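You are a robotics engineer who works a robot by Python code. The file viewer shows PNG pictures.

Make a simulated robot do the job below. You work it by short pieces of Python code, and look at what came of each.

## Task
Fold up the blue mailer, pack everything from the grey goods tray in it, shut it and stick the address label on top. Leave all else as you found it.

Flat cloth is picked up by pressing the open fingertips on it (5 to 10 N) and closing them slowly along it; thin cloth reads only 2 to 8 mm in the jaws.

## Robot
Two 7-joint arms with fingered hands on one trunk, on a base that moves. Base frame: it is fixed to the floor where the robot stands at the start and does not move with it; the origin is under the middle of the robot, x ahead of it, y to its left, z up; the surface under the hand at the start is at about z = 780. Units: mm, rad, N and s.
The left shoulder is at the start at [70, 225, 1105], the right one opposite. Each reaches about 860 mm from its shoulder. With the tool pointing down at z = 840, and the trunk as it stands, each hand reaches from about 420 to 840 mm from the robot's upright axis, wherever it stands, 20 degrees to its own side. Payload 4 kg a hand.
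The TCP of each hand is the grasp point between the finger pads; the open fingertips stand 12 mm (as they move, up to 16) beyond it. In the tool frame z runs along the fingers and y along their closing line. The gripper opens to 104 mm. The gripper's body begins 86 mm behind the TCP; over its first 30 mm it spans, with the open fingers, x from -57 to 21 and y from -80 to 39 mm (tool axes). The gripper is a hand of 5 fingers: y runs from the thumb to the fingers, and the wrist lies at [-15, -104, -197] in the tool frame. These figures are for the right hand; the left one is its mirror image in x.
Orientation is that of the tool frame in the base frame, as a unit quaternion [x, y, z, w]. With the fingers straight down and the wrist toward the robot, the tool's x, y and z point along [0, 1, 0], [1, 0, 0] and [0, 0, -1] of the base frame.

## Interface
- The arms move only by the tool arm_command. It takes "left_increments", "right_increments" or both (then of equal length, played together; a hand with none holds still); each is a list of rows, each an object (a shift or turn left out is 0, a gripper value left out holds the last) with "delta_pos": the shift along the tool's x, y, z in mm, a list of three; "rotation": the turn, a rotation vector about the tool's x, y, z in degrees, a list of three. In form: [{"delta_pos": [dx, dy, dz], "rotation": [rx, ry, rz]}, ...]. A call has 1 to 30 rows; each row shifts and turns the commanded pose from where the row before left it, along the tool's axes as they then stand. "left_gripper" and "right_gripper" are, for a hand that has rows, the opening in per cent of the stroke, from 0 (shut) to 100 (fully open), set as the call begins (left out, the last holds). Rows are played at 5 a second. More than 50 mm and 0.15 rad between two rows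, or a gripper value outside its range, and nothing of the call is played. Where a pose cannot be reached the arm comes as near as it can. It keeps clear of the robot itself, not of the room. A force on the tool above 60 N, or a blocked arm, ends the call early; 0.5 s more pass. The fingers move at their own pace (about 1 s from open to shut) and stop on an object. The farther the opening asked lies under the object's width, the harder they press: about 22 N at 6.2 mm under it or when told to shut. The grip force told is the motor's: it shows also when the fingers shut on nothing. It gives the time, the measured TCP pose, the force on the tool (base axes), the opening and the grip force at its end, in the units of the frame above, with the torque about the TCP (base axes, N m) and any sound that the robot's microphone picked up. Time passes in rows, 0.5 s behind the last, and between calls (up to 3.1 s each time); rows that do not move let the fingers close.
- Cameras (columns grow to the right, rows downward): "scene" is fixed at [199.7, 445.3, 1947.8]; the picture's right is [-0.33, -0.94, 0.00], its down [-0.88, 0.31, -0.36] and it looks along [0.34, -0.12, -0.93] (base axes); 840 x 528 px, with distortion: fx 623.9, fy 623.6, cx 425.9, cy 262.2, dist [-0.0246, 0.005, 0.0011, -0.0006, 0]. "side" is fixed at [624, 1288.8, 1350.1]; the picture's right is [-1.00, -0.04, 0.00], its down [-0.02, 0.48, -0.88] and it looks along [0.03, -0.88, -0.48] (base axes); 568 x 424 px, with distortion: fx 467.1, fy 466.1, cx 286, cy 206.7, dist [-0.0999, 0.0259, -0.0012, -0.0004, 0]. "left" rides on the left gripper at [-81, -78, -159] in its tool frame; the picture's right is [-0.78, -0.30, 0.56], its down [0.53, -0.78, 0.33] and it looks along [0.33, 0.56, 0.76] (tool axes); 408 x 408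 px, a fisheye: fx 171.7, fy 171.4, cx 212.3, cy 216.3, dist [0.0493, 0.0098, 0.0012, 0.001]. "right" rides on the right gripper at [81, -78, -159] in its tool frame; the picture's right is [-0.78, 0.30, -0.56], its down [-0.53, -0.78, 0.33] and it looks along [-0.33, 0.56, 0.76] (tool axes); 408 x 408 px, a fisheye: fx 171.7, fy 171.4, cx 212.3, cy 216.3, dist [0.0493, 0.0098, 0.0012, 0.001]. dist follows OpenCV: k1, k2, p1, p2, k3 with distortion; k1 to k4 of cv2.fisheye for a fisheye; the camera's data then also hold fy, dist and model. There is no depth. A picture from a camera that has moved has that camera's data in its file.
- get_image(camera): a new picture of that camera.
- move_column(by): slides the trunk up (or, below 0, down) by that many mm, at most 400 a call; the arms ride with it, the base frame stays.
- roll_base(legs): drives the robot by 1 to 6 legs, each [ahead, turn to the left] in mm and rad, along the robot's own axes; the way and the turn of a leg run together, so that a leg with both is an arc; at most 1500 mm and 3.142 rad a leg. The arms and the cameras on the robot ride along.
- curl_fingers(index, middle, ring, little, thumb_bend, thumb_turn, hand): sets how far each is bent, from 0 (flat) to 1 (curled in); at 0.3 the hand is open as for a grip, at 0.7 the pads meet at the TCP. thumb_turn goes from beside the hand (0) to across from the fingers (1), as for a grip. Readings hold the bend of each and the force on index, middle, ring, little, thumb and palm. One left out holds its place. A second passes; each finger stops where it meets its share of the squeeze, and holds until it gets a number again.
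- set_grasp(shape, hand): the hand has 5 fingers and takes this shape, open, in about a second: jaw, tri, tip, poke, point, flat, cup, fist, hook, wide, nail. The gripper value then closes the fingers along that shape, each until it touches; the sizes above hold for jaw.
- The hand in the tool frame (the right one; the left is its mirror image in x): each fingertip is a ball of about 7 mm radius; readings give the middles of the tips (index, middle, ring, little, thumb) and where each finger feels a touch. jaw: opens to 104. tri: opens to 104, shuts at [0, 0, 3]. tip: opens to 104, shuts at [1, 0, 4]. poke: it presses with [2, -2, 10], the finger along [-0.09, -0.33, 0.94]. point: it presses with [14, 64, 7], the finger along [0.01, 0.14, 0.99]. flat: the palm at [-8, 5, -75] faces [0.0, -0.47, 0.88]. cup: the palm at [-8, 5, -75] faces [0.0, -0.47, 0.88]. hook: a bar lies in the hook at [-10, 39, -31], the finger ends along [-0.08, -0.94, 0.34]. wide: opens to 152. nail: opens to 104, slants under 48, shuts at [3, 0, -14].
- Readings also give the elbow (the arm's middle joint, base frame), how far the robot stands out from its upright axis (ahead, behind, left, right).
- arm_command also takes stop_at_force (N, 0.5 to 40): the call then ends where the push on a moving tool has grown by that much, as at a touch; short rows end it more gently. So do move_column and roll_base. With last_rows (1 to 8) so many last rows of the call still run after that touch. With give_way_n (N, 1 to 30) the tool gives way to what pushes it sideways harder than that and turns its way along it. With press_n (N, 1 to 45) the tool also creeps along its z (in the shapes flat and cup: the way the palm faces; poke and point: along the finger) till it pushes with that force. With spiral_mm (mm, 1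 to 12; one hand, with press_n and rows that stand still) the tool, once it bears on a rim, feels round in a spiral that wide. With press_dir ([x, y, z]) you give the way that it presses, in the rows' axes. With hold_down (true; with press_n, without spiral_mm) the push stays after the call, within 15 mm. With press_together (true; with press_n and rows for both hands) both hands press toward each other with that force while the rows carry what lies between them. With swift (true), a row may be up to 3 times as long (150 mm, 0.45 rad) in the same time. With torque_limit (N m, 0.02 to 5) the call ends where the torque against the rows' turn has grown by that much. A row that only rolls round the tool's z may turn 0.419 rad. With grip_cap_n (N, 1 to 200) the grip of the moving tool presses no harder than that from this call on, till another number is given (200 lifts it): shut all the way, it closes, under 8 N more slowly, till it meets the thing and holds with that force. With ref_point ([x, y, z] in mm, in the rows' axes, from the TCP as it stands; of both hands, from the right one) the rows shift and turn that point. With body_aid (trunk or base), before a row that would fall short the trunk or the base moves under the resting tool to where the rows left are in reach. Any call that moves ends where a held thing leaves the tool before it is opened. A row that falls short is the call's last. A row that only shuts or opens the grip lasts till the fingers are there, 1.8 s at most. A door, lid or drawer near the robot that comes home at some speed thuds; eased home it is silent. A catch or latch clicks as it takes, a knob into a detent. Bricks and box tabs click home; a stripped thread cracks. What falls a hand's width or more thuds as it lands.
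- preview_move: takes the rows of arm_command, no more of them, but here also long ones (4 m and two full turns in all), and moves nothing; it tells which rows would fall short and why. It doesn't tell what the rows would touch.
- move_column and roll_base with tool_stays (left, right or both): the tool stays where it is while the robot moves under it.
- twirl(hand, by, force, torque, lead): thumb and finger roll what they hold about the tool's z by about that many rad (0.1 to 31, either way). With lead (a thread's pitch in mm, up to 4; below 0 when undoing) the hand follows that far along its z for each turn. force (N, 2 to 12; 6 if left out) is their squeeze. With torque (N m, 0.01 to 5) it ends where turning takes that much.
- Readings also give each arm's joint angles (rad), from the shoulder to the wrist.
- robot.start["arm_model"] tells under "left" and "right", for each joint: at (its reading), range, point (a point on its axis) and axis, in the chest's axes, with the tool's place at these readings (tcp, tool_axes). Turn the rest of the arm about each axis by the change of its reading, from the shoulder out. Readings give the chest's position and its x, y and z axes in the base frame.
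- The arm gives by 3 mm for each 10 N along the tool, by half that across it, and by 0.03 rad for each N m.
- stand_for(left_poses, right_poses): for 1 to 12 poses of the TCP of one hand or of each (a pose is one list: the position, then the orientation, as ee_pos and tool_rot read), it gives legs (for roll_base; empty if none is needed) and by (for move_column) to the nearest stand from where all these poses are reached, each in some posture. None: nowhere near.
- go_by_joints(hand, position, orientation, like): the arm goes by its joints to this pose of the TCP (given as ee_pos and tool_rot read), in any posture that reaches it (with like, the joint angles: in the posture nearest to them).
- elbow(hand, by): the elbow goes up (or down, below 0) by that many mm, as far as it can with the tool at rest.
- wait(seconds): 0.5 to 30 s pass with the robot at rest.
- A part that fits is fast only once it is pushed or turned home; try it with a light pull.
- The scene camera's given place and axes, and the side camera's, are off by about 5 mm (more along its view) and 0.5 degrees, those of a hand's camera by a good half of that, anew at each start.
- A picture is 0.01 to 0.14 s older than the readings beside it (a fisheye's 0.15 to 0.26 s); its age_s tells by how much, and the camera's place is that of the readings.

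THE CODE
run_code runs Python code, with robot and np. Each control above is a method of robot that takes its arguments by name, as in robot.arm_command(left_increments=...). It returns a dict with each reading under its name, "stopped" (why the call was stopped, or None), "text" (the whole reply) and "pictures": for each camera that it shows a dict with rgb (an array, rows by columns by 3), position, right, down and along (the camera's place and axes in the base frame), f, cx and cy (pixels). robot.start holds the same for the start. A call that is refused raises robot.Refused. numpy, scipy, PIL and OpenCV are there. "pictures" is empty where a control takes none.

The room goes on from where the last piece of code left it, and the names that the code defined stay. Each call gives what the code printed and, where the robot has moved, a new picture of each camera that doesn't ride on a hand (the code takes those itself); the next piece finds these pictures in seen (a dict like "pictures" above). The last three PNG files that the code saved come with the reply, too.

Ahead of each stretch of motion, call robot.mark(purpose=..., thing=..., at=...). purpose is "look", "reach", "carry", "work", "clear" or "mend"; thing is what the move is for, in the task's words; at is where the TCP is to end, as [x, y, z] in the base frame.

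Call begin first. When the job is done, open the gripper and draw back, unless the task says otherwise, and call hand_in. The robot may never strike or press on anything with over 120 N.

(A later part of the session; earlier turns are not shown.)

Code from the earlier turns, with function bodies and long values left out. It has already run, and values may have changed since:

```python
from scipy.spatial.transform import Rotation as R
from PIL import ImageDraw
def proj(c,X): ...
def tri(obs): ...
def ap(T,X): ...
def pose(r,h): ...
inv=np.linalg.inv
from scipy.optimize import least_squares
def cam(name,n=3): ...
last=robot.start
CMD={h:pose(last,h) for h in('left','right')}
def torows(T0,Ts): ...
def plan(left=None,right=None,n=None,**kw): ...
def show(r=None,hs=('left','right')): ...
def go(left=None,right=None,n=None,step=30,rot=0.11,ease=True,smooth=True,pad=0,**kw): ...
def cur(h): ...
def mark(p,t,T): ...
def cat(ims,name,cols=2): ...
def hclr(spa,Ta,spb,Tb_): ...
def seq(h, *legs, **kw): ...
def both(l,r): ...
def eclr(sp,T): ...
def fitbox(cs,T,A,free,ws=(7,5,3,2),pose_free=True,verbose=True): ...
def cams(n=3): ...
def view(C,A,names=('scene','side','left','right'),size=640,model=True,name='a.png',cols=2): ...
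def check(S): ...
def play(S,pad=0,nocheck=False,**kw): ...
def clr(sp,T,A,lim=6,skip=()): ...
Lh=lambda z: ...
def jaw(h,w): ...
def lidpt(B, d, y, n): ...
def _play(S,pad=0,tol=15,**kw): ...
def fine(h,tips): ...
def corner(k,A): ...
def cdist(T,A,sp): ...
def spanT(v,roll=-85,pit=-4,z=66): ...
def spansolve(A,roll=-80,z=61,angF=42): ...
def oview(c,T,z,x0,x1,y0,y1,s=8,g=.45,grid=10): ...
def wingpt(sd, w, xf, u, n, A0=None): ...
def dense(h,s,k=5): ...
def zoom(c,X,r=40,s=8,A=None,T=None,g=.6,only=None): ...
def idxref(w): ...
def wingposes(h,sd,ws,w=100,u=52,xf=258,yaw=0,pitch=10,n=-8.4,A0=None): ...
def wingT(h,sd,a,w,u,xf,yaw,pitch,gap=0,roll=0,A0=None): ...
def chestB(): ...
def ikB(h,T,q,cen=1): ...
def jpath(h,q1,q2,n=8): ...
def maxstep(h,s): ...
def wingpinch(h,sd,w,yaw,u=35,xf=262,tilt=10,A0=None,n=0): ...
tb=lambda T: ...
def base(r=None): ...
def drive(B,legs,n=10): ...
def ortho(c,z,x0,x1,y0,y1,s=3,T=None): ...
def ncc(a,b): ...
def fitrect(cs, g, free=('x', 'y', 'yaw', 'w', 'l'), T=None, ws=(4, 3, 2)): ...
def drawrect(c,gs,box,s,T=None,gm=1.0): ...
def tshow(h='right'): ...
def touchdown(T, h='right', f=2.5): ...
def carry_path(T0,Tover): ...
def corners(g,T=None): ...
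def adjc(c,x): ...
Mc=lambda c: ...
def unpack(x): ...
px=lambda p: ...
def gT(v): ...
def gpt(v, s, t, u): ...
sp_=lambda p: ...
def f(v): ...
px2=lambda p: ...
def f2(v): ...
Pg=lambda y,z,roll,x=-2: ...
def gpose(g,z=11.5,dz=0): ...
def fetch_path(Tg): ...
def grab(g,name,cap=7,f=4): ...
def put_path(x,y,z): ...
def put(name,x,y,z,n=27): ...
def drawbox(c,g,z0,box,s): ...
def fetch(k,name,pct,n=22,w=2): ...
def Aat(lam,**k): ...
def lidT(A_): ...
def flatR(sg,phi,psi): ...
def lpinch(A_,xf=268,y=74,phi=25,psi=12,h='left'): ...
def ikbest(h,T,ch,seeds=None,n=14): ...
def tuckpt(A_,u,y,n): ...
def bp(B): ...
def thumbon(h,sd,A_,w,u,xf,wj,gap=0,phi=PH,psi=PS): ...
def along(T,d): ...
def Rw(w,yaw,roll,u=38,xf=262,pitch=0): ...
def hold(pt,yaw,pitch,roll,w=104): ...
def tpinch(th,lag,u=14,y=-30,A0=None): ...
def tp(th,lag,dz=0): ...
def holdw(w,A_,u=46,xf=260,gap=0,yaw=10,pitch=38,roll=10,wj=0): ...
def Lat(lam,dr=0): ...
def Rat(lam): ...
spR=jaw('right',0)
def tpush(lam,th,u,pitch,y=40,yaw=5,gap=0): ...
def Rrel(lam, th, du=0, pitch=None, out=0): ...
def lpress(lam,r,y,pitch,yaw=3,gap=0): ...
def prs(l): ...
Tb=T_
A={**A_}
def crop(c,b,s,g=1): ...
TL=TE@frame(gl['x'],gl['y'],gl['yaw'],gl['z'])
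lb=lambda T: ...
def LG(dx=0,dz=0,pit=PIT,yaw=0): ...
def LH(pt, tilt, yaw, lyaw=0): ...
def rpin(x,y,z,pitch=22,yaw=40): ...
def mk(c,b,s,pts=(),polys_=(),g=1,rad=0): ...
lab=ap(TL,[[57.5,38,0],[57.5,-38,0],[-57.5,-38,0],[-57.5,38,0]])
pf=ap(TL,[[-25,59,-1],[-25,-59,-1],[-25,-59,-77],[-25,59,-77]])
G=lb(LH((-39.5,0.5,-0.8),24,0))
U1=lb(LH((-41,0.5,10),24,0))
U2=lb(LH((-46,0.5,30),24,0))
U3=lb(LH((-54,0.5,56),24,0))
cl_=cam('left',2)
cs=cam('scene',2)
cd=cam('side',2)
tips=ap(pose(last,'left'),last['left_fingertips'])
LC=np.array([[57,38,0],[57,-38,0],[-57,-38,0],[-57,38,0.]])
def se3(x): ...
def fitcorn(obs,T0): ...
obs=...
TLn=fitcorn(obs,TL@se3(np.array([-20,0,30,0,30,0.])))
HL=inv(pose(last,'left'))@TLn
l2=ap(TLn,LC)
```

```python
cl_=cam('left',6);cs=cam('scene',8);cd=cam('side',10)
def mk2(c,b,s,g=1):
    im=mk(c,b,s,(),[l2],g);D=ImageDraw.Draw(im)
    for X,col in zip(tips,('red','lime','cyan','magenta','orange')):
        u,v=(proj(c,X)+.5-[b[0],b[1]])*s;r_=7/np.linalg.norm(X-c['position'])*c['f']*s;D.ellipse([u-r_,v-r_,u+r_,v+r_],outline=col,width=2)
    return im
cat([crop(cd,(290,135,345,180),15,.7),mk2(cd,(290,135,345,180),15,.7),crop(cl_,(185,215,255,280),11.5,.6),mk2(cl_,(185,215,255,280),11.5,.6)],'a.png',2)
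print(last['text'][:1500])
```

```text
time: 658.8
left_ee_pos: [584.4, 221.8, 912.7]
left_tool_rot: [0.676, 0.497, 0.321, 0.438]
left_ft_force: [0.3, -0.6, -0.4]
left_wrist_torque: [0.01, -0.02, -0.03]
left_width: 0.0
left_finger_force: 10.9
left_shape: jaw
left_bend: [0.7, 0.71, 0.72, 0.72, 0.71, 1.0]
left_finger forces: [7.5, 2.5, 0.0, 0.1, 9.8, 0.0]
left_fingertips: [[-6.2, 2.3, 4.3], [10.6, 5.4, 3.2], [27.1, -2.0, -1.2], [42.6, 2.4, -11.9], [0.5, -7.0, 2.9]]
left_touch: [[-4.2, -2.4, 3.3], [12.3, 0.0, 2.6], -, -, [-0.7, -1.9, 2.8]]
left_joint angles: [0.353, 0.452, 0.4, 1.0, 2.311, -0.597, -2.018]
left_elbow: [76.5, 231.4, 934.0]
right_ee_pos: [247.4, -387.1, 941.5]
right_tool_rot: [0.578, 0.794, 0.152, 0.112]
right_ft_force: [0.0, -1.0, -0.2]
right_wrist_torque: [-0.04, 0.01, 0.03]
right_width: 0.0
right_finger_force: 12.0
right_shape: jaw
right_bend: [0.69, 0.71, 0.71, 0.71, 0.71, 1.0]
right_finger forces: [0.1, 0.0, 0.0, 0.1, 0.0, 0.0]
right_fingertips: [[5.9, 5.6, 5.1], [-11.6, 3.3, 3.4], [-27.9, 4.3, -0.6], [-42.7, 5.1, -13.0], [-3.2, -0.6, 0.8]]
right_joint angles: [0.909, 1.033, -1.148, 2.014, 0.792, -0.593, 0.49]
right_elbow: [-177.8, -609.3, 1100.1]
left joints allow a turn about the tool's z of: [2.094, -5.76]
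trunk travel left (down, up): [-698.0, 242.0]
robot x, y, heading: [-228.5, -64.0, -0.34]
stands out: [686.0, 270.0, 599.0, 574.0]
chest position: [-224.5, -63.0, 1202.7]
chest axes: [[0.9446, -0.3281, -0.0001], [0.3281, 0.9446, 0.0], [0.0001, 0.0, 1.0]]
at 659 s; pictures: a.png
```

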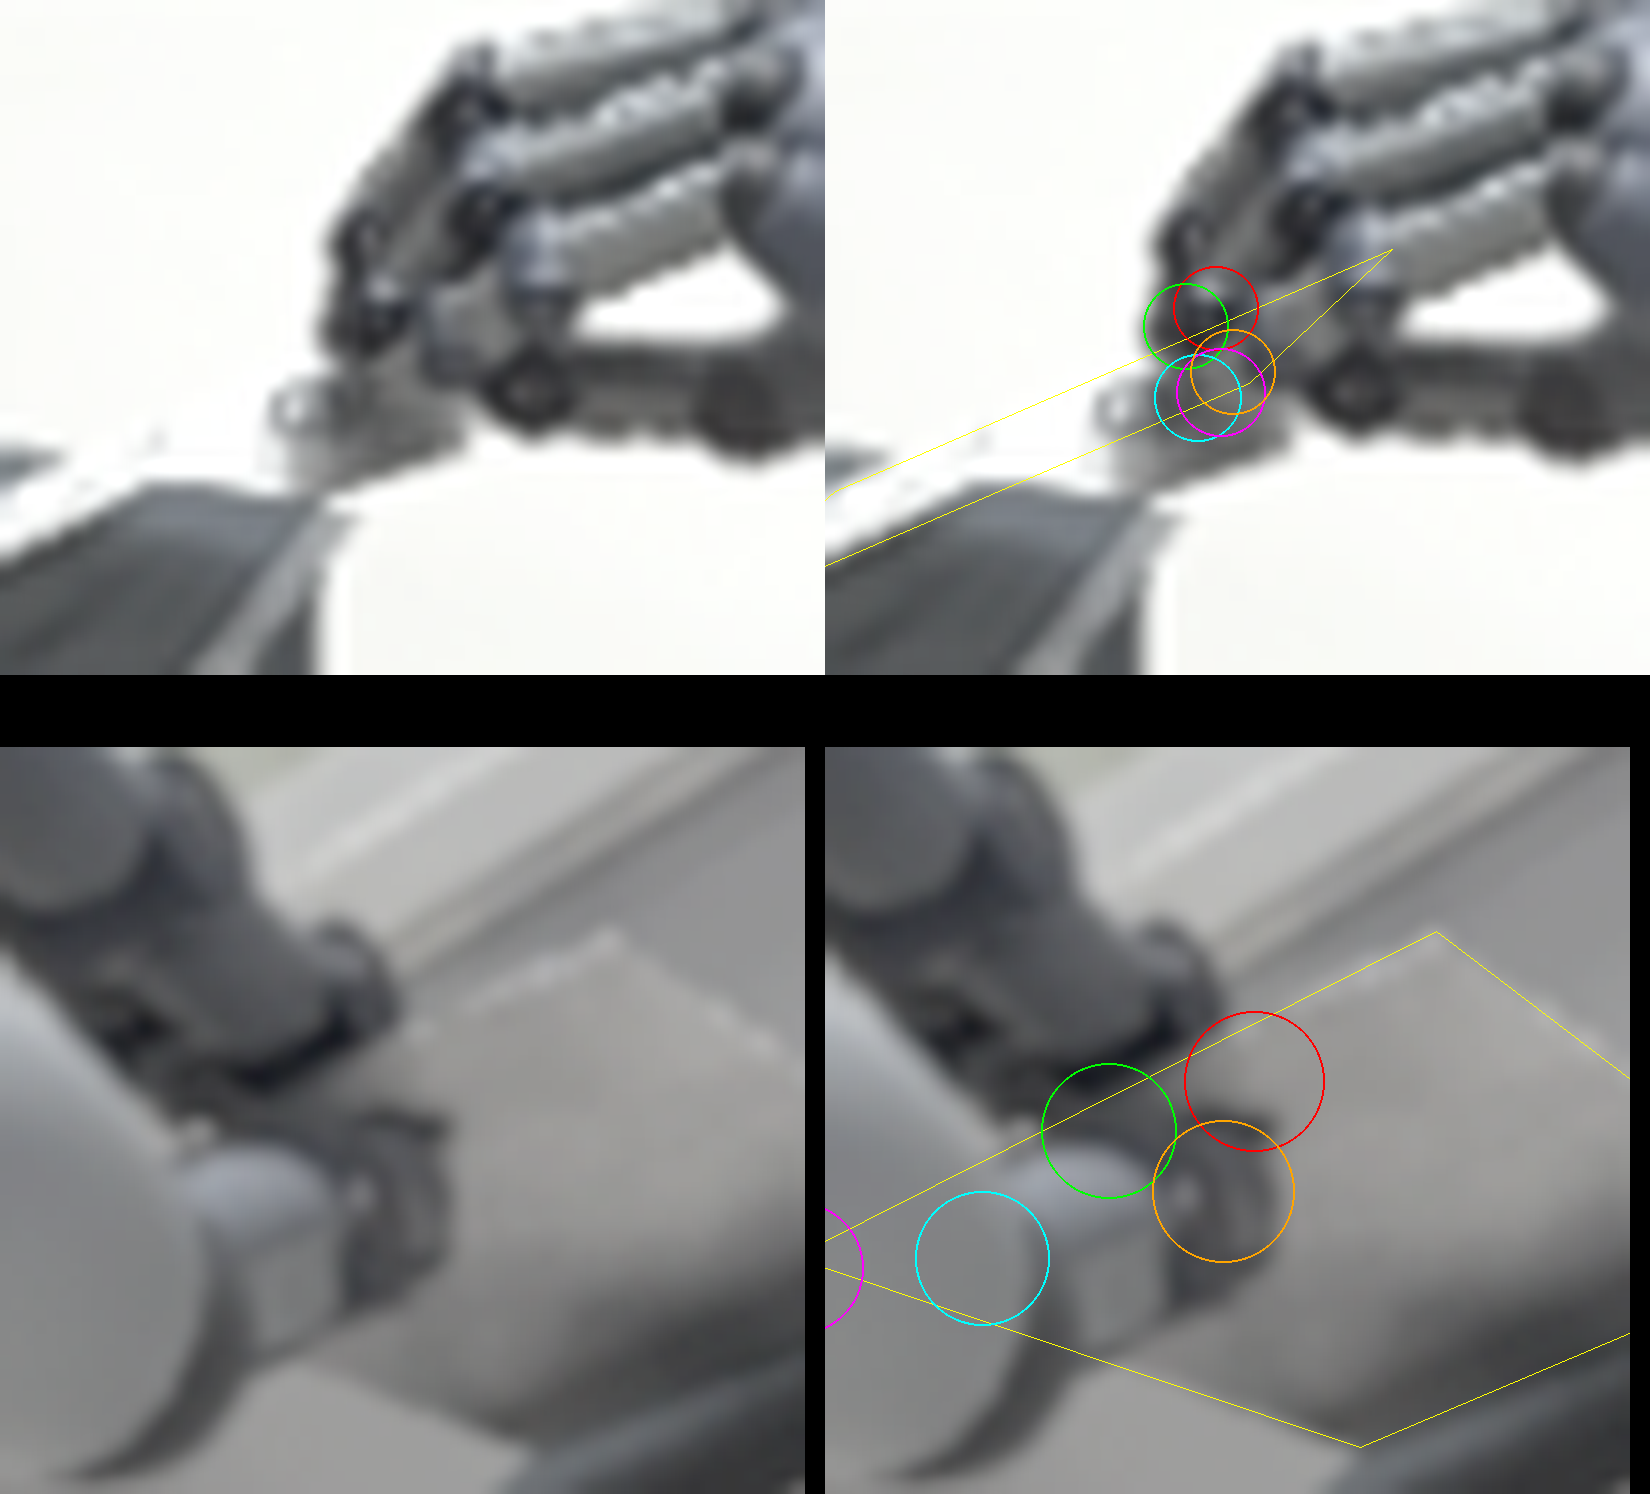

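```python
obs2=obs+[(cd,3,(321,164.7))]
T2=fitcorn(obs2,TLn)
print(ap(inv(TL)@T2,LC).round(1),R.from_matrix((inv(TL)@T2)[:3,:3]).as_euler('ZYX',degrees=True).round(1))
print('tips on label',ap(inv(T2)@pose(last,'left'),last['left_fingertips']).round(1))
l3=ap(T2,LC)
cat([mk(cl_,(150,170,330,350),4.5,(),[l3],g=.7),mk(cd,(265,135,345,195),10.2,(),[l3],g=2),mk(cs,(430,195,510,265),10,(),[l3],g=2),mk(cd,(265,135,345,195),10.2,g=4)],'a.png',2)
```

```text
res [-0.2  1.1 -0.2 -0.4  0.2  0.9  0.3  0.8 -0.4 -1.6  0.4  0.5  0.2  0.8
 -1.5 -2.4]
[[ 28.3  39.3   3.9]
 [ 27.1 -36.6   1.6]
 [-72.4 -36.8  57.3]
 [-71.2  39.2  59.6]] [ 0.1 29.2  2. ]
tips on label [[-36.3  -7.7   9.1]
 [-37.7   9.2  11.5]
 [-41.5  25.4   3.1]
 [-52.5  41.    6. ]
 [-36.9  -1.4  -0.5]]
at 659 s; pictures: a.png
```

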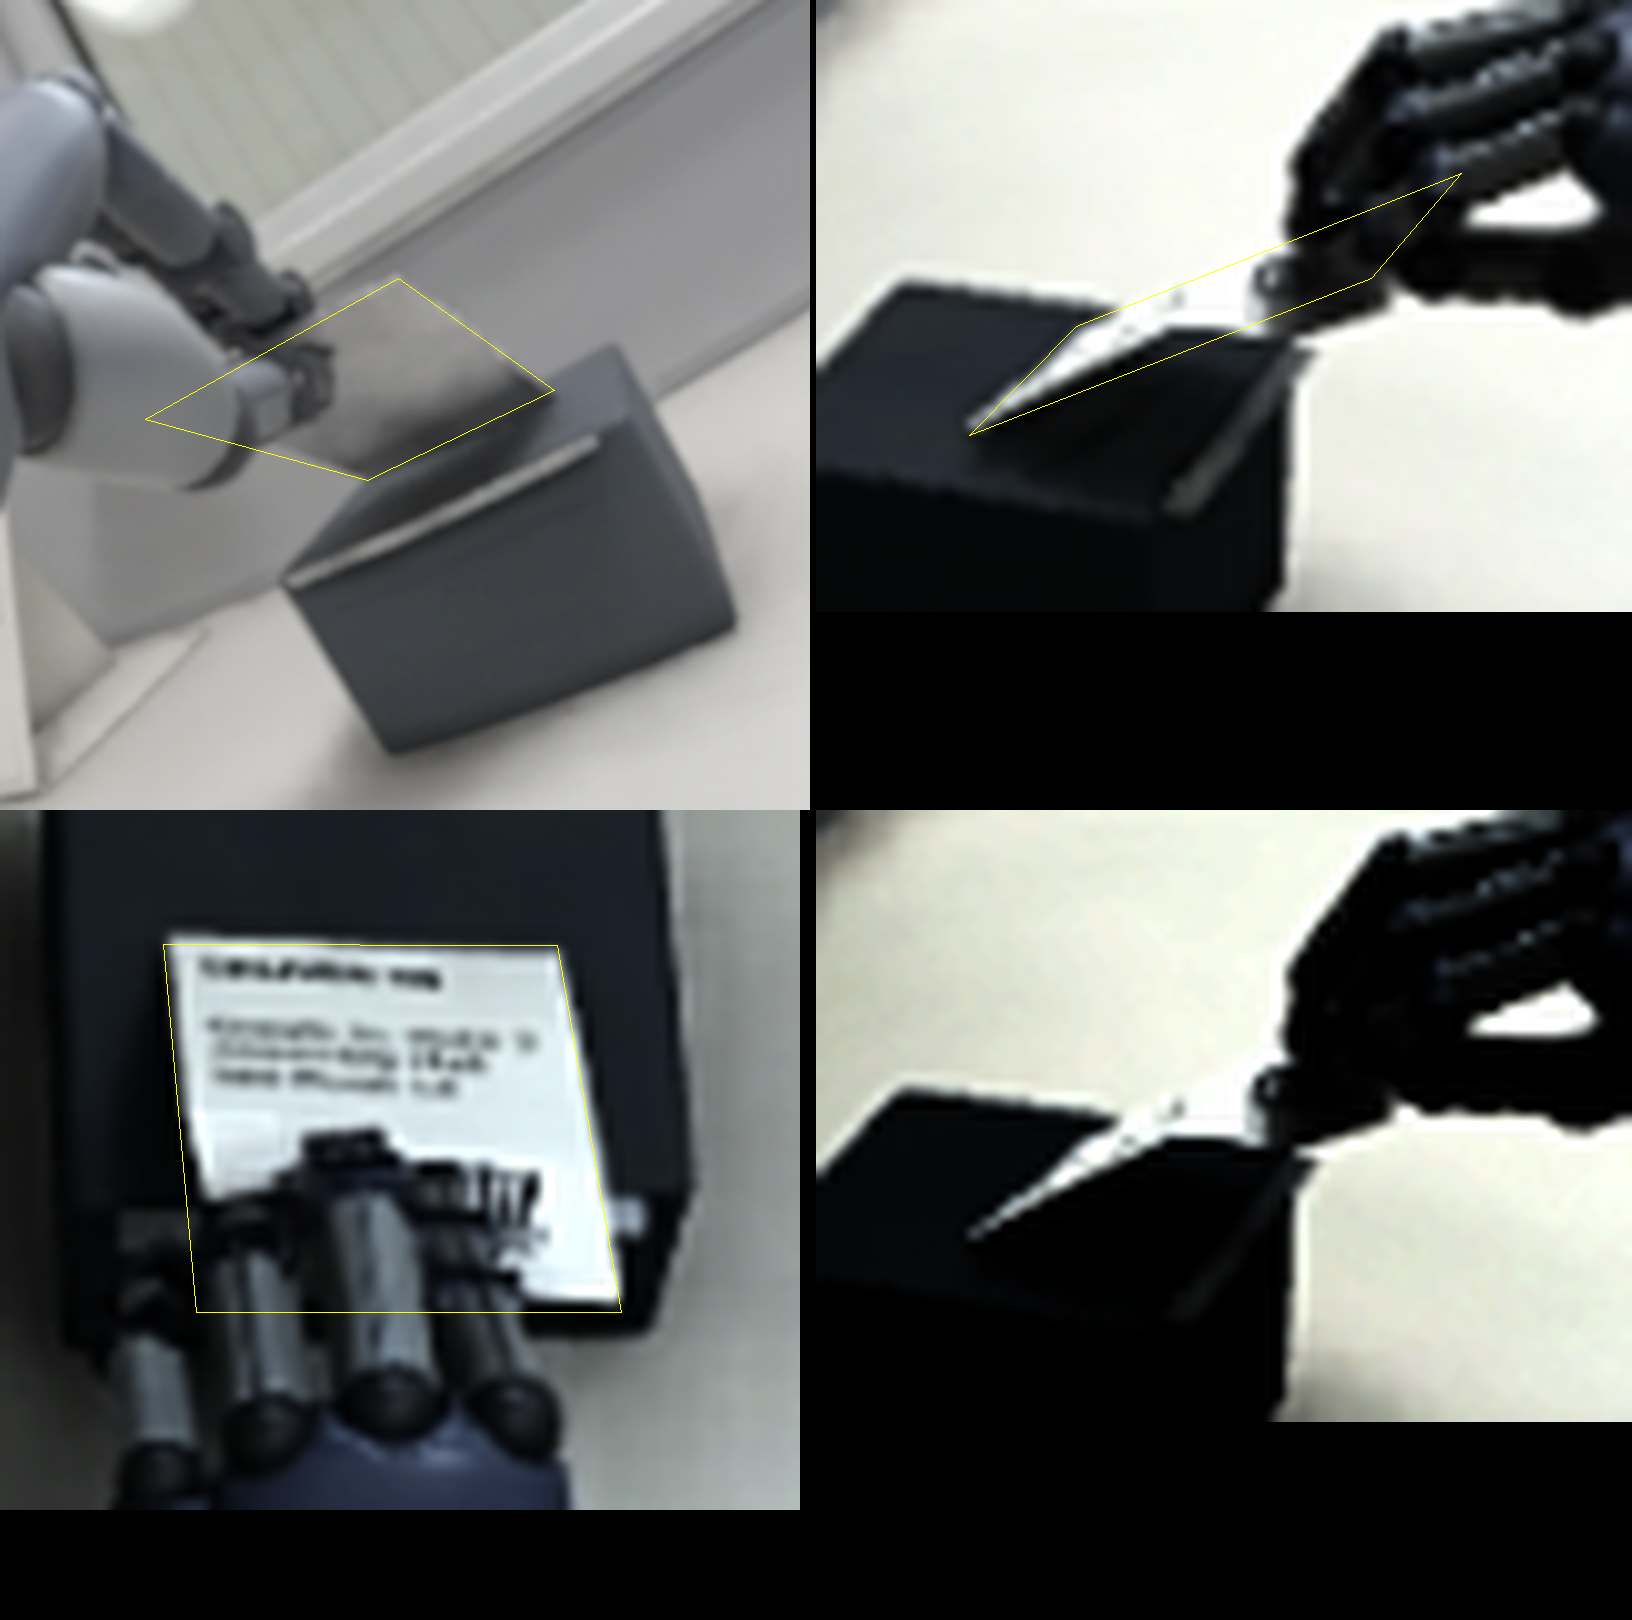

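```python
U4=lb(LH((-66,-12,100),25,0))
Hov=LH((-36,-20,178),17,0)
K=[U4,LH((30,400,228),32,0),LH((-20,170,228),32,0),LH((-35,10,196),22,0),Hov]
S=plan(left=K,n=20);print(len(S['left']),maxstep('left',S['left']),check(S))
print(robot.preview_move(left_increments=torows(CMD['left'],S['left']+[Tb@T for T in (LH((-34,-20,125),14,0),LH((-37,-20,102),12,0),LH((-100,-20,105),12,0))]))['text'].split('\n')[0])
print(min(hclr(jaw('left',0),inv(Tb)@T,spR,cur('right')) for T in S['left']))
mark('carry','address label',Hov)
play(S);show()
C=cams(3);T_,A_=fitbox([C['scene'],C['side'],C['right']],Tb,A,['lid']);view(C,A,size=800,model=False)
```

```text
21 [4.8147e+01 3.9000e-02] (True, 'every row is in reach')
every row is in reach
(89, 'idx3', 'idx2')
  | left_touch: [[-5.2, -2.4, 4.6], [11.9, -0.8, 2.5], -, -, [0.2, -1.9, 2.0]]
left t 663.4 tcp [-37.8 -19.8 181.1] F [-0.1 -0.2 -0.6] w 0.0 ff [7.2, 2.8, 0.0, 0.0, 9.5, 0.1] err [1.667 0.004]
   idx [-33.1 -26.  182.1] mid [-33.6  -9.  183.9] thumb [-37.1 -19.3 173.6] q [ 0.16  0.14 -1.    1.79  1.48  0.96 -1.55]
right t 663.4 tcp [   9.9 -132.3  161.4] F [-0.1  0.4 -0.1] w 0.0 ff [0.0, 0.0, 0.0, 0.0, 0.1, 0.0] err [2.295 0.005]
   idx [  11.5 -123.3  158.7] mid [  20.7 -138.4  159.5] thumb [  11.7 -135.   160.4] q [ 0.91  1.03 -1.15  2.01  0.79 -0.59  0.49]
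fit [ 288.  -261.3  -22.1] {'B': 91.0, 'lid': 93.5, 'wL': 90.0, 'F': 88.0, 'eFL': 90.0, 'eFR': 85.9, 'eBL': 90.0, 'eBR': 93.1, 'oR': 90.0, 'sR': 90.0, 'iR': 91.0, 'oL': 90.0, 'sL': 90.0, 'iL': 91.0, 'wR': 90.0, 'tuck': 90.0} [216, 289, 200] 0.29
at 663 s; pictures: scene, side, a.png
```

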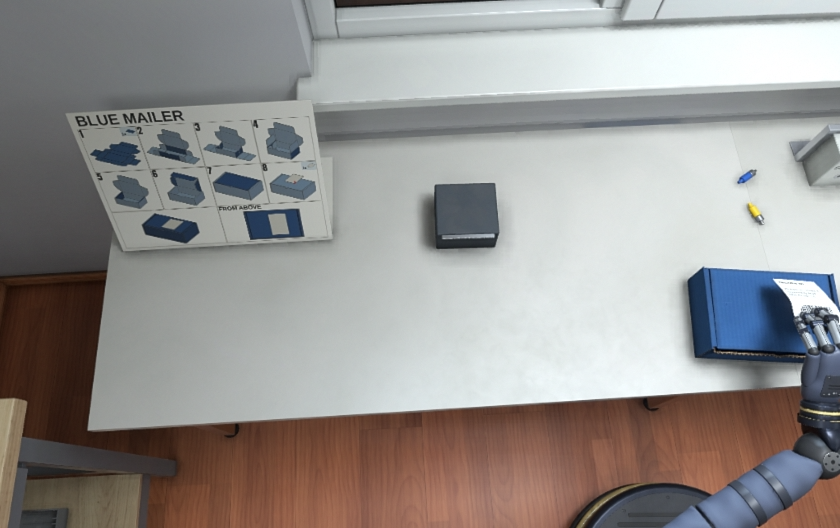

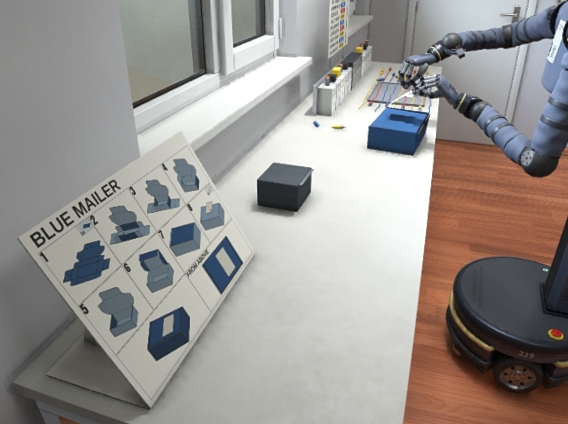

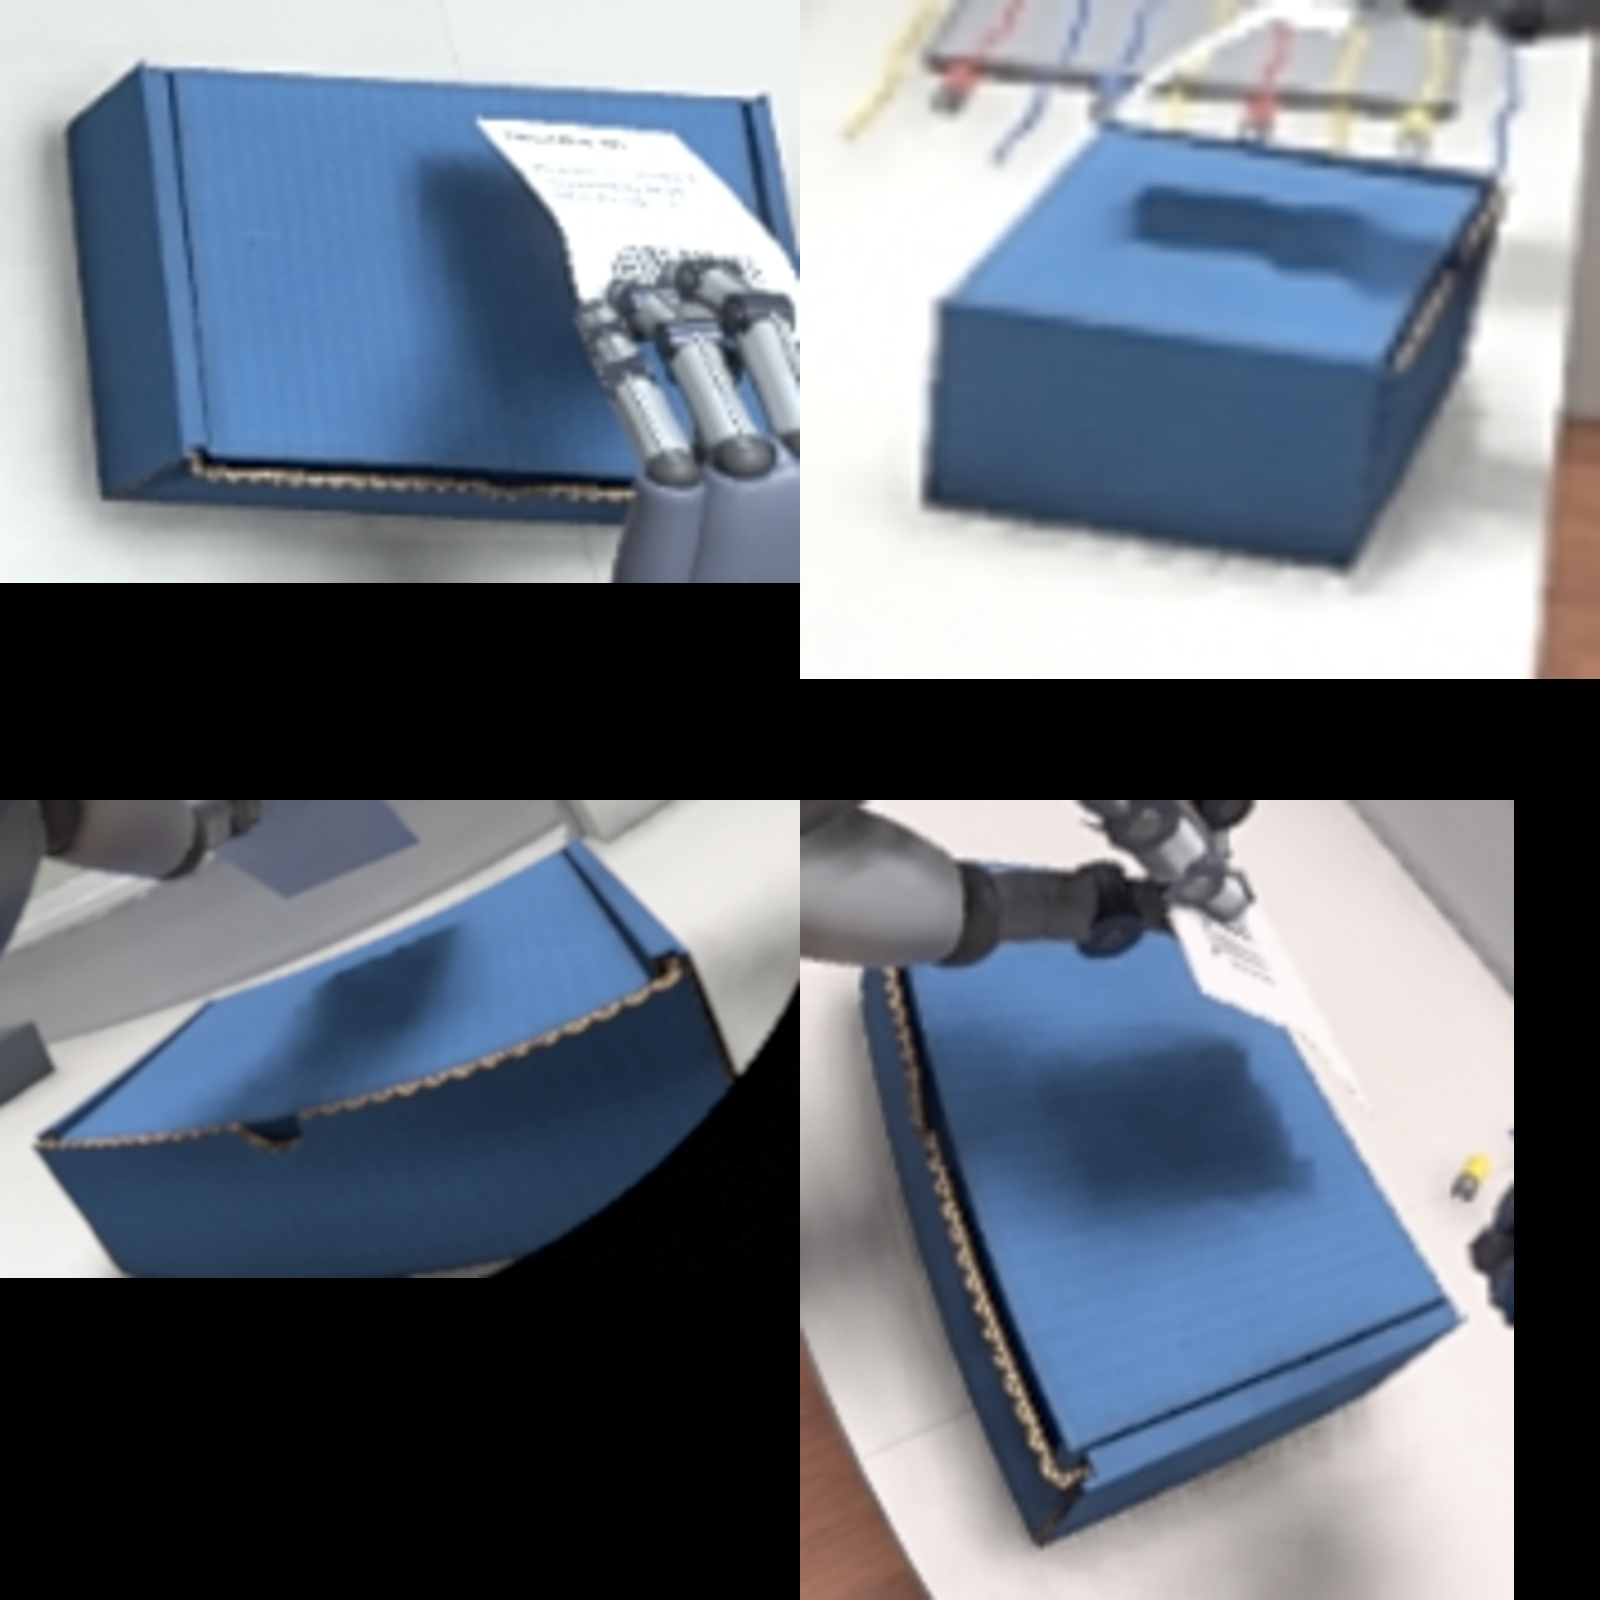

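```python
def grid(c,b,s,g=1,step=10):
    im=crop(c,b,s,g);D=ImageDraw.Draw(im)
    for u in range(-(-b[0]//step)*step,b[2],step):
        D.text(((u+.5-b[0])*s,0),str(u),fill='red')
        for v in range(-(-b[1]//step)*step,b[3],step):
            x,y=(u+.5-b[0])*s,(v+.5-b[1])*s;D.ellipse([x-1,y-1,x+1,y+1],fill='red');D.text((0,y),str(v),fill='red')
    return im
Tp=pose(last,'left')@HL;ims=[]
for k in ('scene','side','left','right'):
    uv=proj(C[k],ap(Tp,LC));print(k,uv.round(1).tolist());m=uv.mean(0);r_=int(max(np.ptp(uv,axis=0).max()/2+14,25));H,W_=C[k]['rgb'].shape[:2]
    b=(int(m[0]-r_),int(m[1]-r_),int(m[0]+r_),int(m[1]+r_));ims.append(grid(C[k],b,800/(2*r_),2 if k=='right' else 1));print(b,800/(2*r_))
cat(ims,'a.png',2)
```

```text
scene [[776.3, 270.6], [817.3, 275.4], [844.1, 325.9], [800.1, 321.1]]
(762, 251, 856, 345) 8.51063829787234
side [[384.9, 100.1], [390.5, 96.4], [422.2, 87.0], [417.7, 90.3]]
(371, 61, 435, 125) 12.5
left [[230.6, 274.9], [272.7, 257.2], [236.4, 230.2], [180.7, 258.3]]
(170, 195, 290, 315) 6.666666666666667
right [[166.8, 169.8], [185.9, 206.8], [138.0, 183.8], [120.3, 134.2]]
(102, 123, 202, 223) 8.0
at 663 s; pictures: a.png
```

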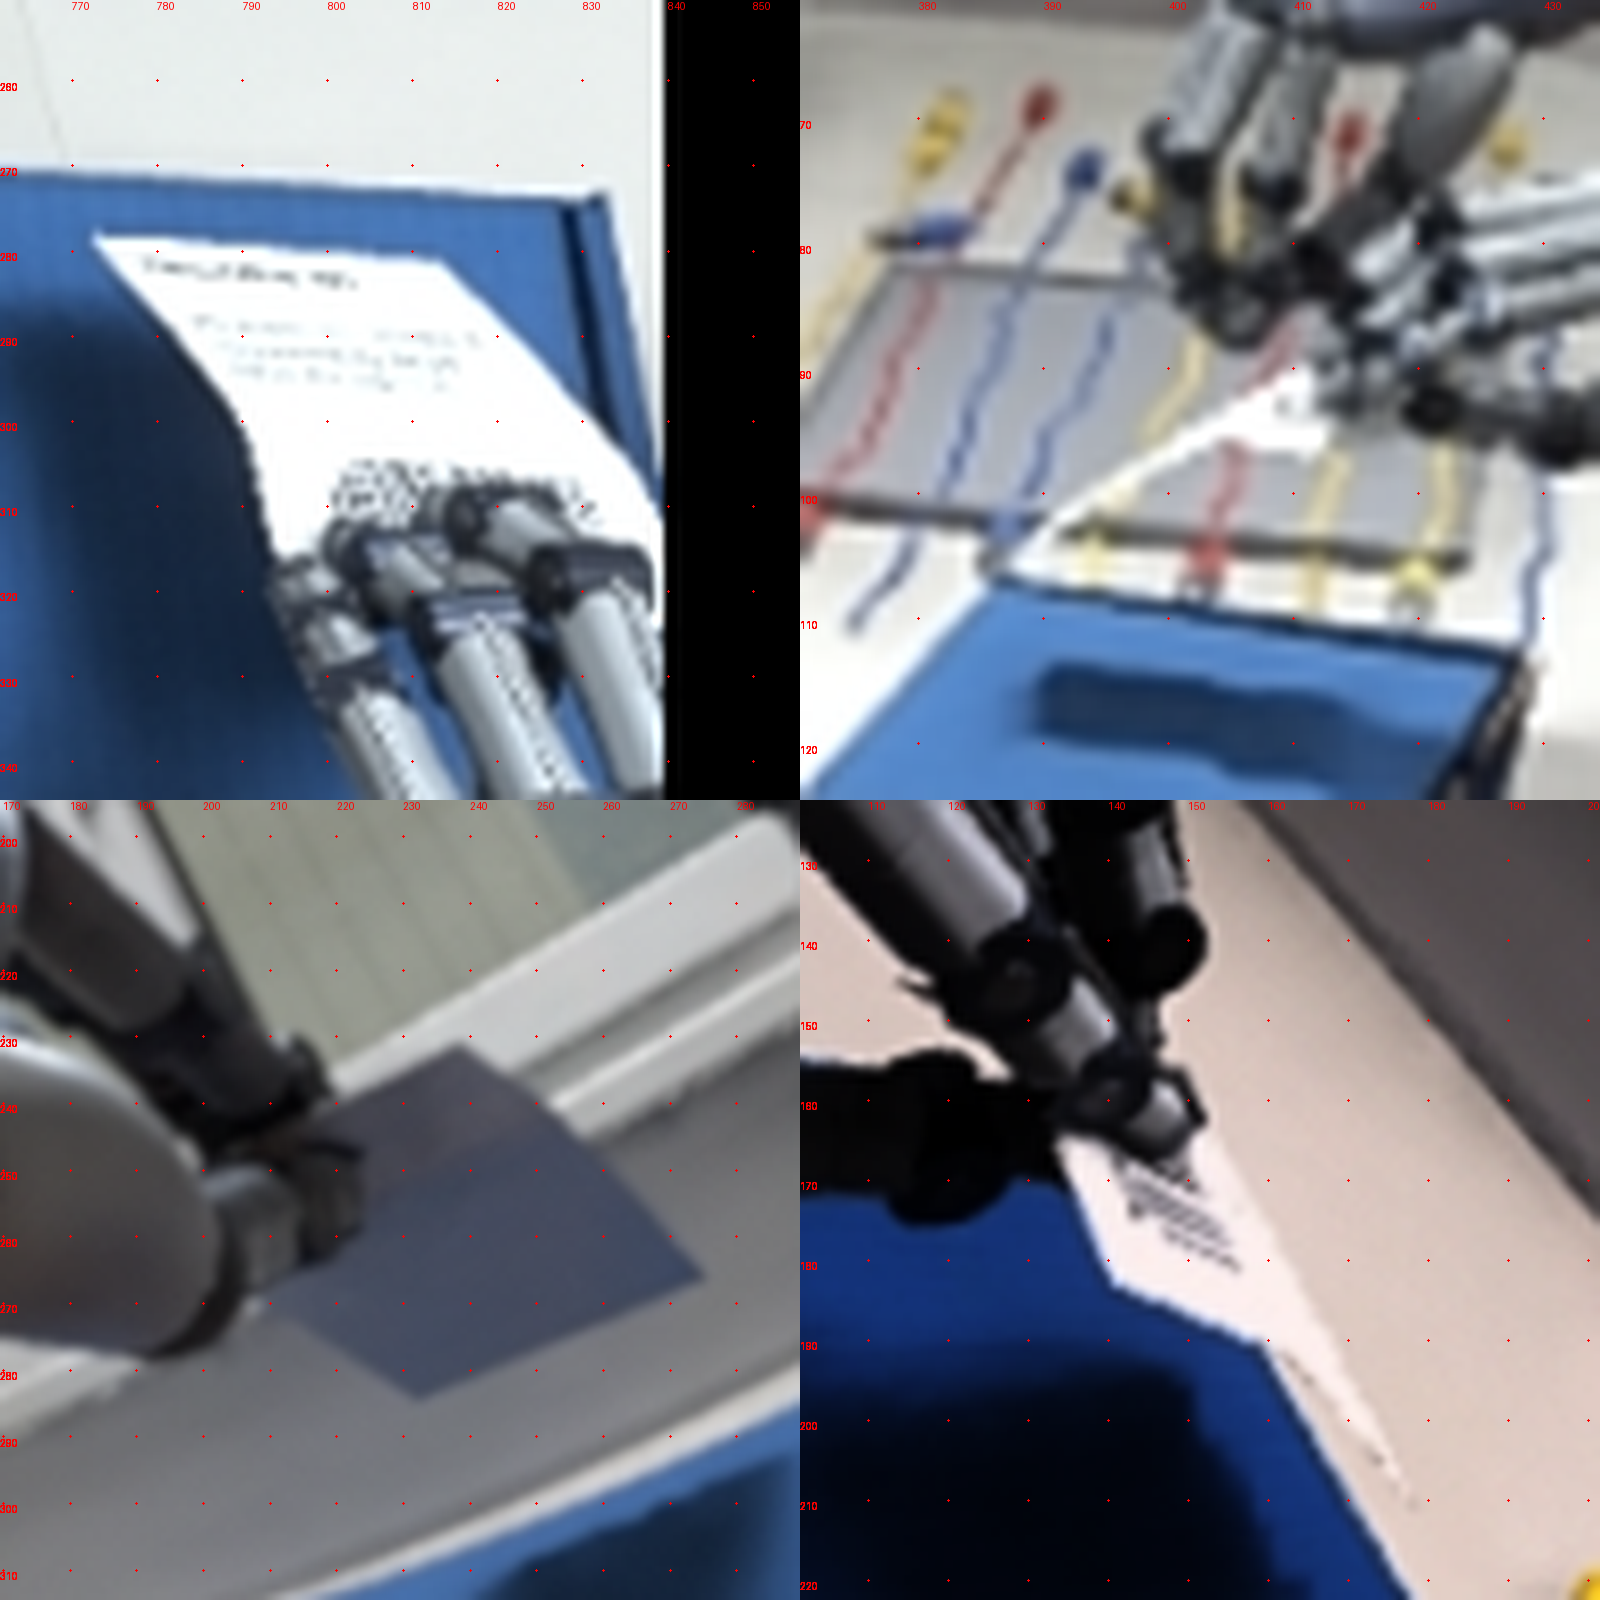

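```python
for nme,o in (('farL',[(C['scene'],772.3,277.9),(C['left'],232.3,284.5)]),('farR',[(C['scene'],813.6,281.3),(C['left'],275.6,266),(C['right'],178.5,210.5)]),('nearR',[(C['left'],238.2,231.3),(C['right'],140.6,183)]),('kinkL',[(C['scene'],789.8,300),(C['side'],404,96)])):
    X,e=tri(o);print(nme,ap(inv(Tb),X).round(1),e)
print(ap(inv(Tb)@pose(last,'left'),last['left_fingertips']).round(1))
A['lid']=90.5
for tilt,z in ((14,104),(12,104),(15,100),(17,98)):
    T=LH((-36,-20,z),tilt,0);print(tilt,z,clr(jaw('left',0),T,A,10),clr(jaw('left',14),T,A,10),eclr(jaw('left',0),T),hclr(spR,rpin(36,-22,86),jaw('left',14),T),hclr(spR,rpin(10,-22,86),jaw('left',14),T))
```

```text
farL [ 43.5  20.6 126.7] [array([-0.2,  0.1]), array([ 0.1, -0.2])]
farR [ 42.6 -54.7 123.8] [array([-0.4, -0.2]), array([-0.4, -0.6]), array([-0.3,  0.7])]
nearR [-51.2 -55.1 180.7] [array([-0.8, -0.1]), array([0.3, 0.8])]
kinkL [ -9.1  16.6 162.4] [array([0. , 0.4]), array([-0.2, -0.1])]
[[-33.1 -26.  182.1]
 [-33.6  -9.  183.9]
 [-39.5   7.3 179.5]
 [-48.4  22.8 186.8]
 [-37.1 -19.3 173.6]]
14 104 {'th2/F': 9.4} {'th1/F': 8.8, 'th2/F': 0.2, 'th2/lid': 2.0, 'th3/lid': 3.0, 'th2/tuck': 3.1, 'th3/tuck': 7.5} (61, 'wrist') (24, 'th1', 'idx3') (6, 'th2', 'idx3')
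12 104 {'th2/F': 7.9} {'th1/F': 7.2, 'th2/F': -1.4, 'th2/lid': 1.1, 'th3/lid': 2.1, 'th2/tuck': 2.0, 'th3/tuck': 7.2} (56, 'wrist') (24, 'th1', 'idx3') (7, 'th2', 'idx3')
15 100 {'th2/F': 6.2, 'th2/lid': 8.2, 'th3/lid': 8.3, 'th2/tuck': 9.3} {'th1/F': 7.5, 'th2/F': -3.0, 'th3/F': 8.7, 'th2/lid': -1.5, 'th3/lid': -0.5, 'th2/tuck': -0.3, 'th3/tuck': 4.8} (60, 'wrist') (25, 'th1', 'idx3') (6, 'th2', 'idx3')
17 98 {'th2/F': 5.7, 'th2/lid': 7.0, 'th3/lid': 6.4, 'th2/tuck': 8.5} {'th1/F': 7.9, 'th2/F': -3.4, 'th3/F': 7.9, 'th2/lid': -2.6, 'th3/lid': -1.6, 'th2/tuck': -1.1, 'th3/tuck': 3.7} (63, 'wrist') (25, 'th1', 'idx3') (6, 'th2', 'idx3')
at 663 s; pictures: none, as the robot has not moved
```

```python
La=LH((-22,-23,140),17,0,0.5);Lb=LH((-27,-23,120),16,0,0.5);Lc=LH((-32,-23,104.5),15,0,0.5)
sl=seq('left',([La,Lb,Lc],8),(None,2))
sr=seq('right',([rpin(30,-105,148),rpin(40,-55,124),rpin(39,-22,102)],10))
S=both(sl,sr);print(check(S),min(hclr(jaw('left',0),a,spR,b) for a,b in zip(sl,sr)),(inv(Tb)@sl[-1])[:3,3].round(1))
mark('carry','address label',Lc)
play(S);show()
C=cams(3)
tgt=ap(Tb,LC+[1,-20,79.5]);ims=[]
for k in ('scene','side','left','right'):
    uv=proj(C[k],tgt);m=uv.mean(0);r_=int(max(np.ptp(uv,axis=0).max()/2+25,30));b=(int(m[0]-r_),int(m[1]-r_),int(m[0]+r_),int(m[1]+r_));ims.append(mk(C[k],b,800/(2*r_),(),[tgt]))
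cat(ims,'a.png',2)
```

```text
(True, 'every row is in reach') (33, 'idx3', 'th2') [-35.1 -23.  106.4]
  | left_touch: [[-5.3, -1.9, 3.9], [12.2, -1.2, 1.8], -, -, [0.5, -2.0, 2.7]]
left t 665.7 tcp [-33.  -23.8 105.7] F [0.4 0.7 0.5] w 0.0 ff [7.1, 2.8, 0.0, 0.0, 9.5, 0.0] err [2.369 0.009]
   idx [-28.2 -29.9 106.8] mid [-29.  -12.9 108.6] thumb [-32.1 -23.3  98.2] q [ 0.19  0.13 -1.08  1.51  1.32  1.09 -1.26]
right t 665.7 tcp [ 36.6 -23.8 102.7] F [-0.5 -0.   0.7] w 0.0 ff [0.0, 0.0, 0.1, 0.1, 0.1, 0.1] err [1.345 0.005]
   idx [ 38.3 -14.7 100. ] mid [ 47.4 -29.9 100.8] thumb [ 38.5 -26.4 101.7] q [ 0.84  0.66 -1.17  1.8   0.5  -0.68  0.61]
at 666 s; pictures: scene, side, a.png
```

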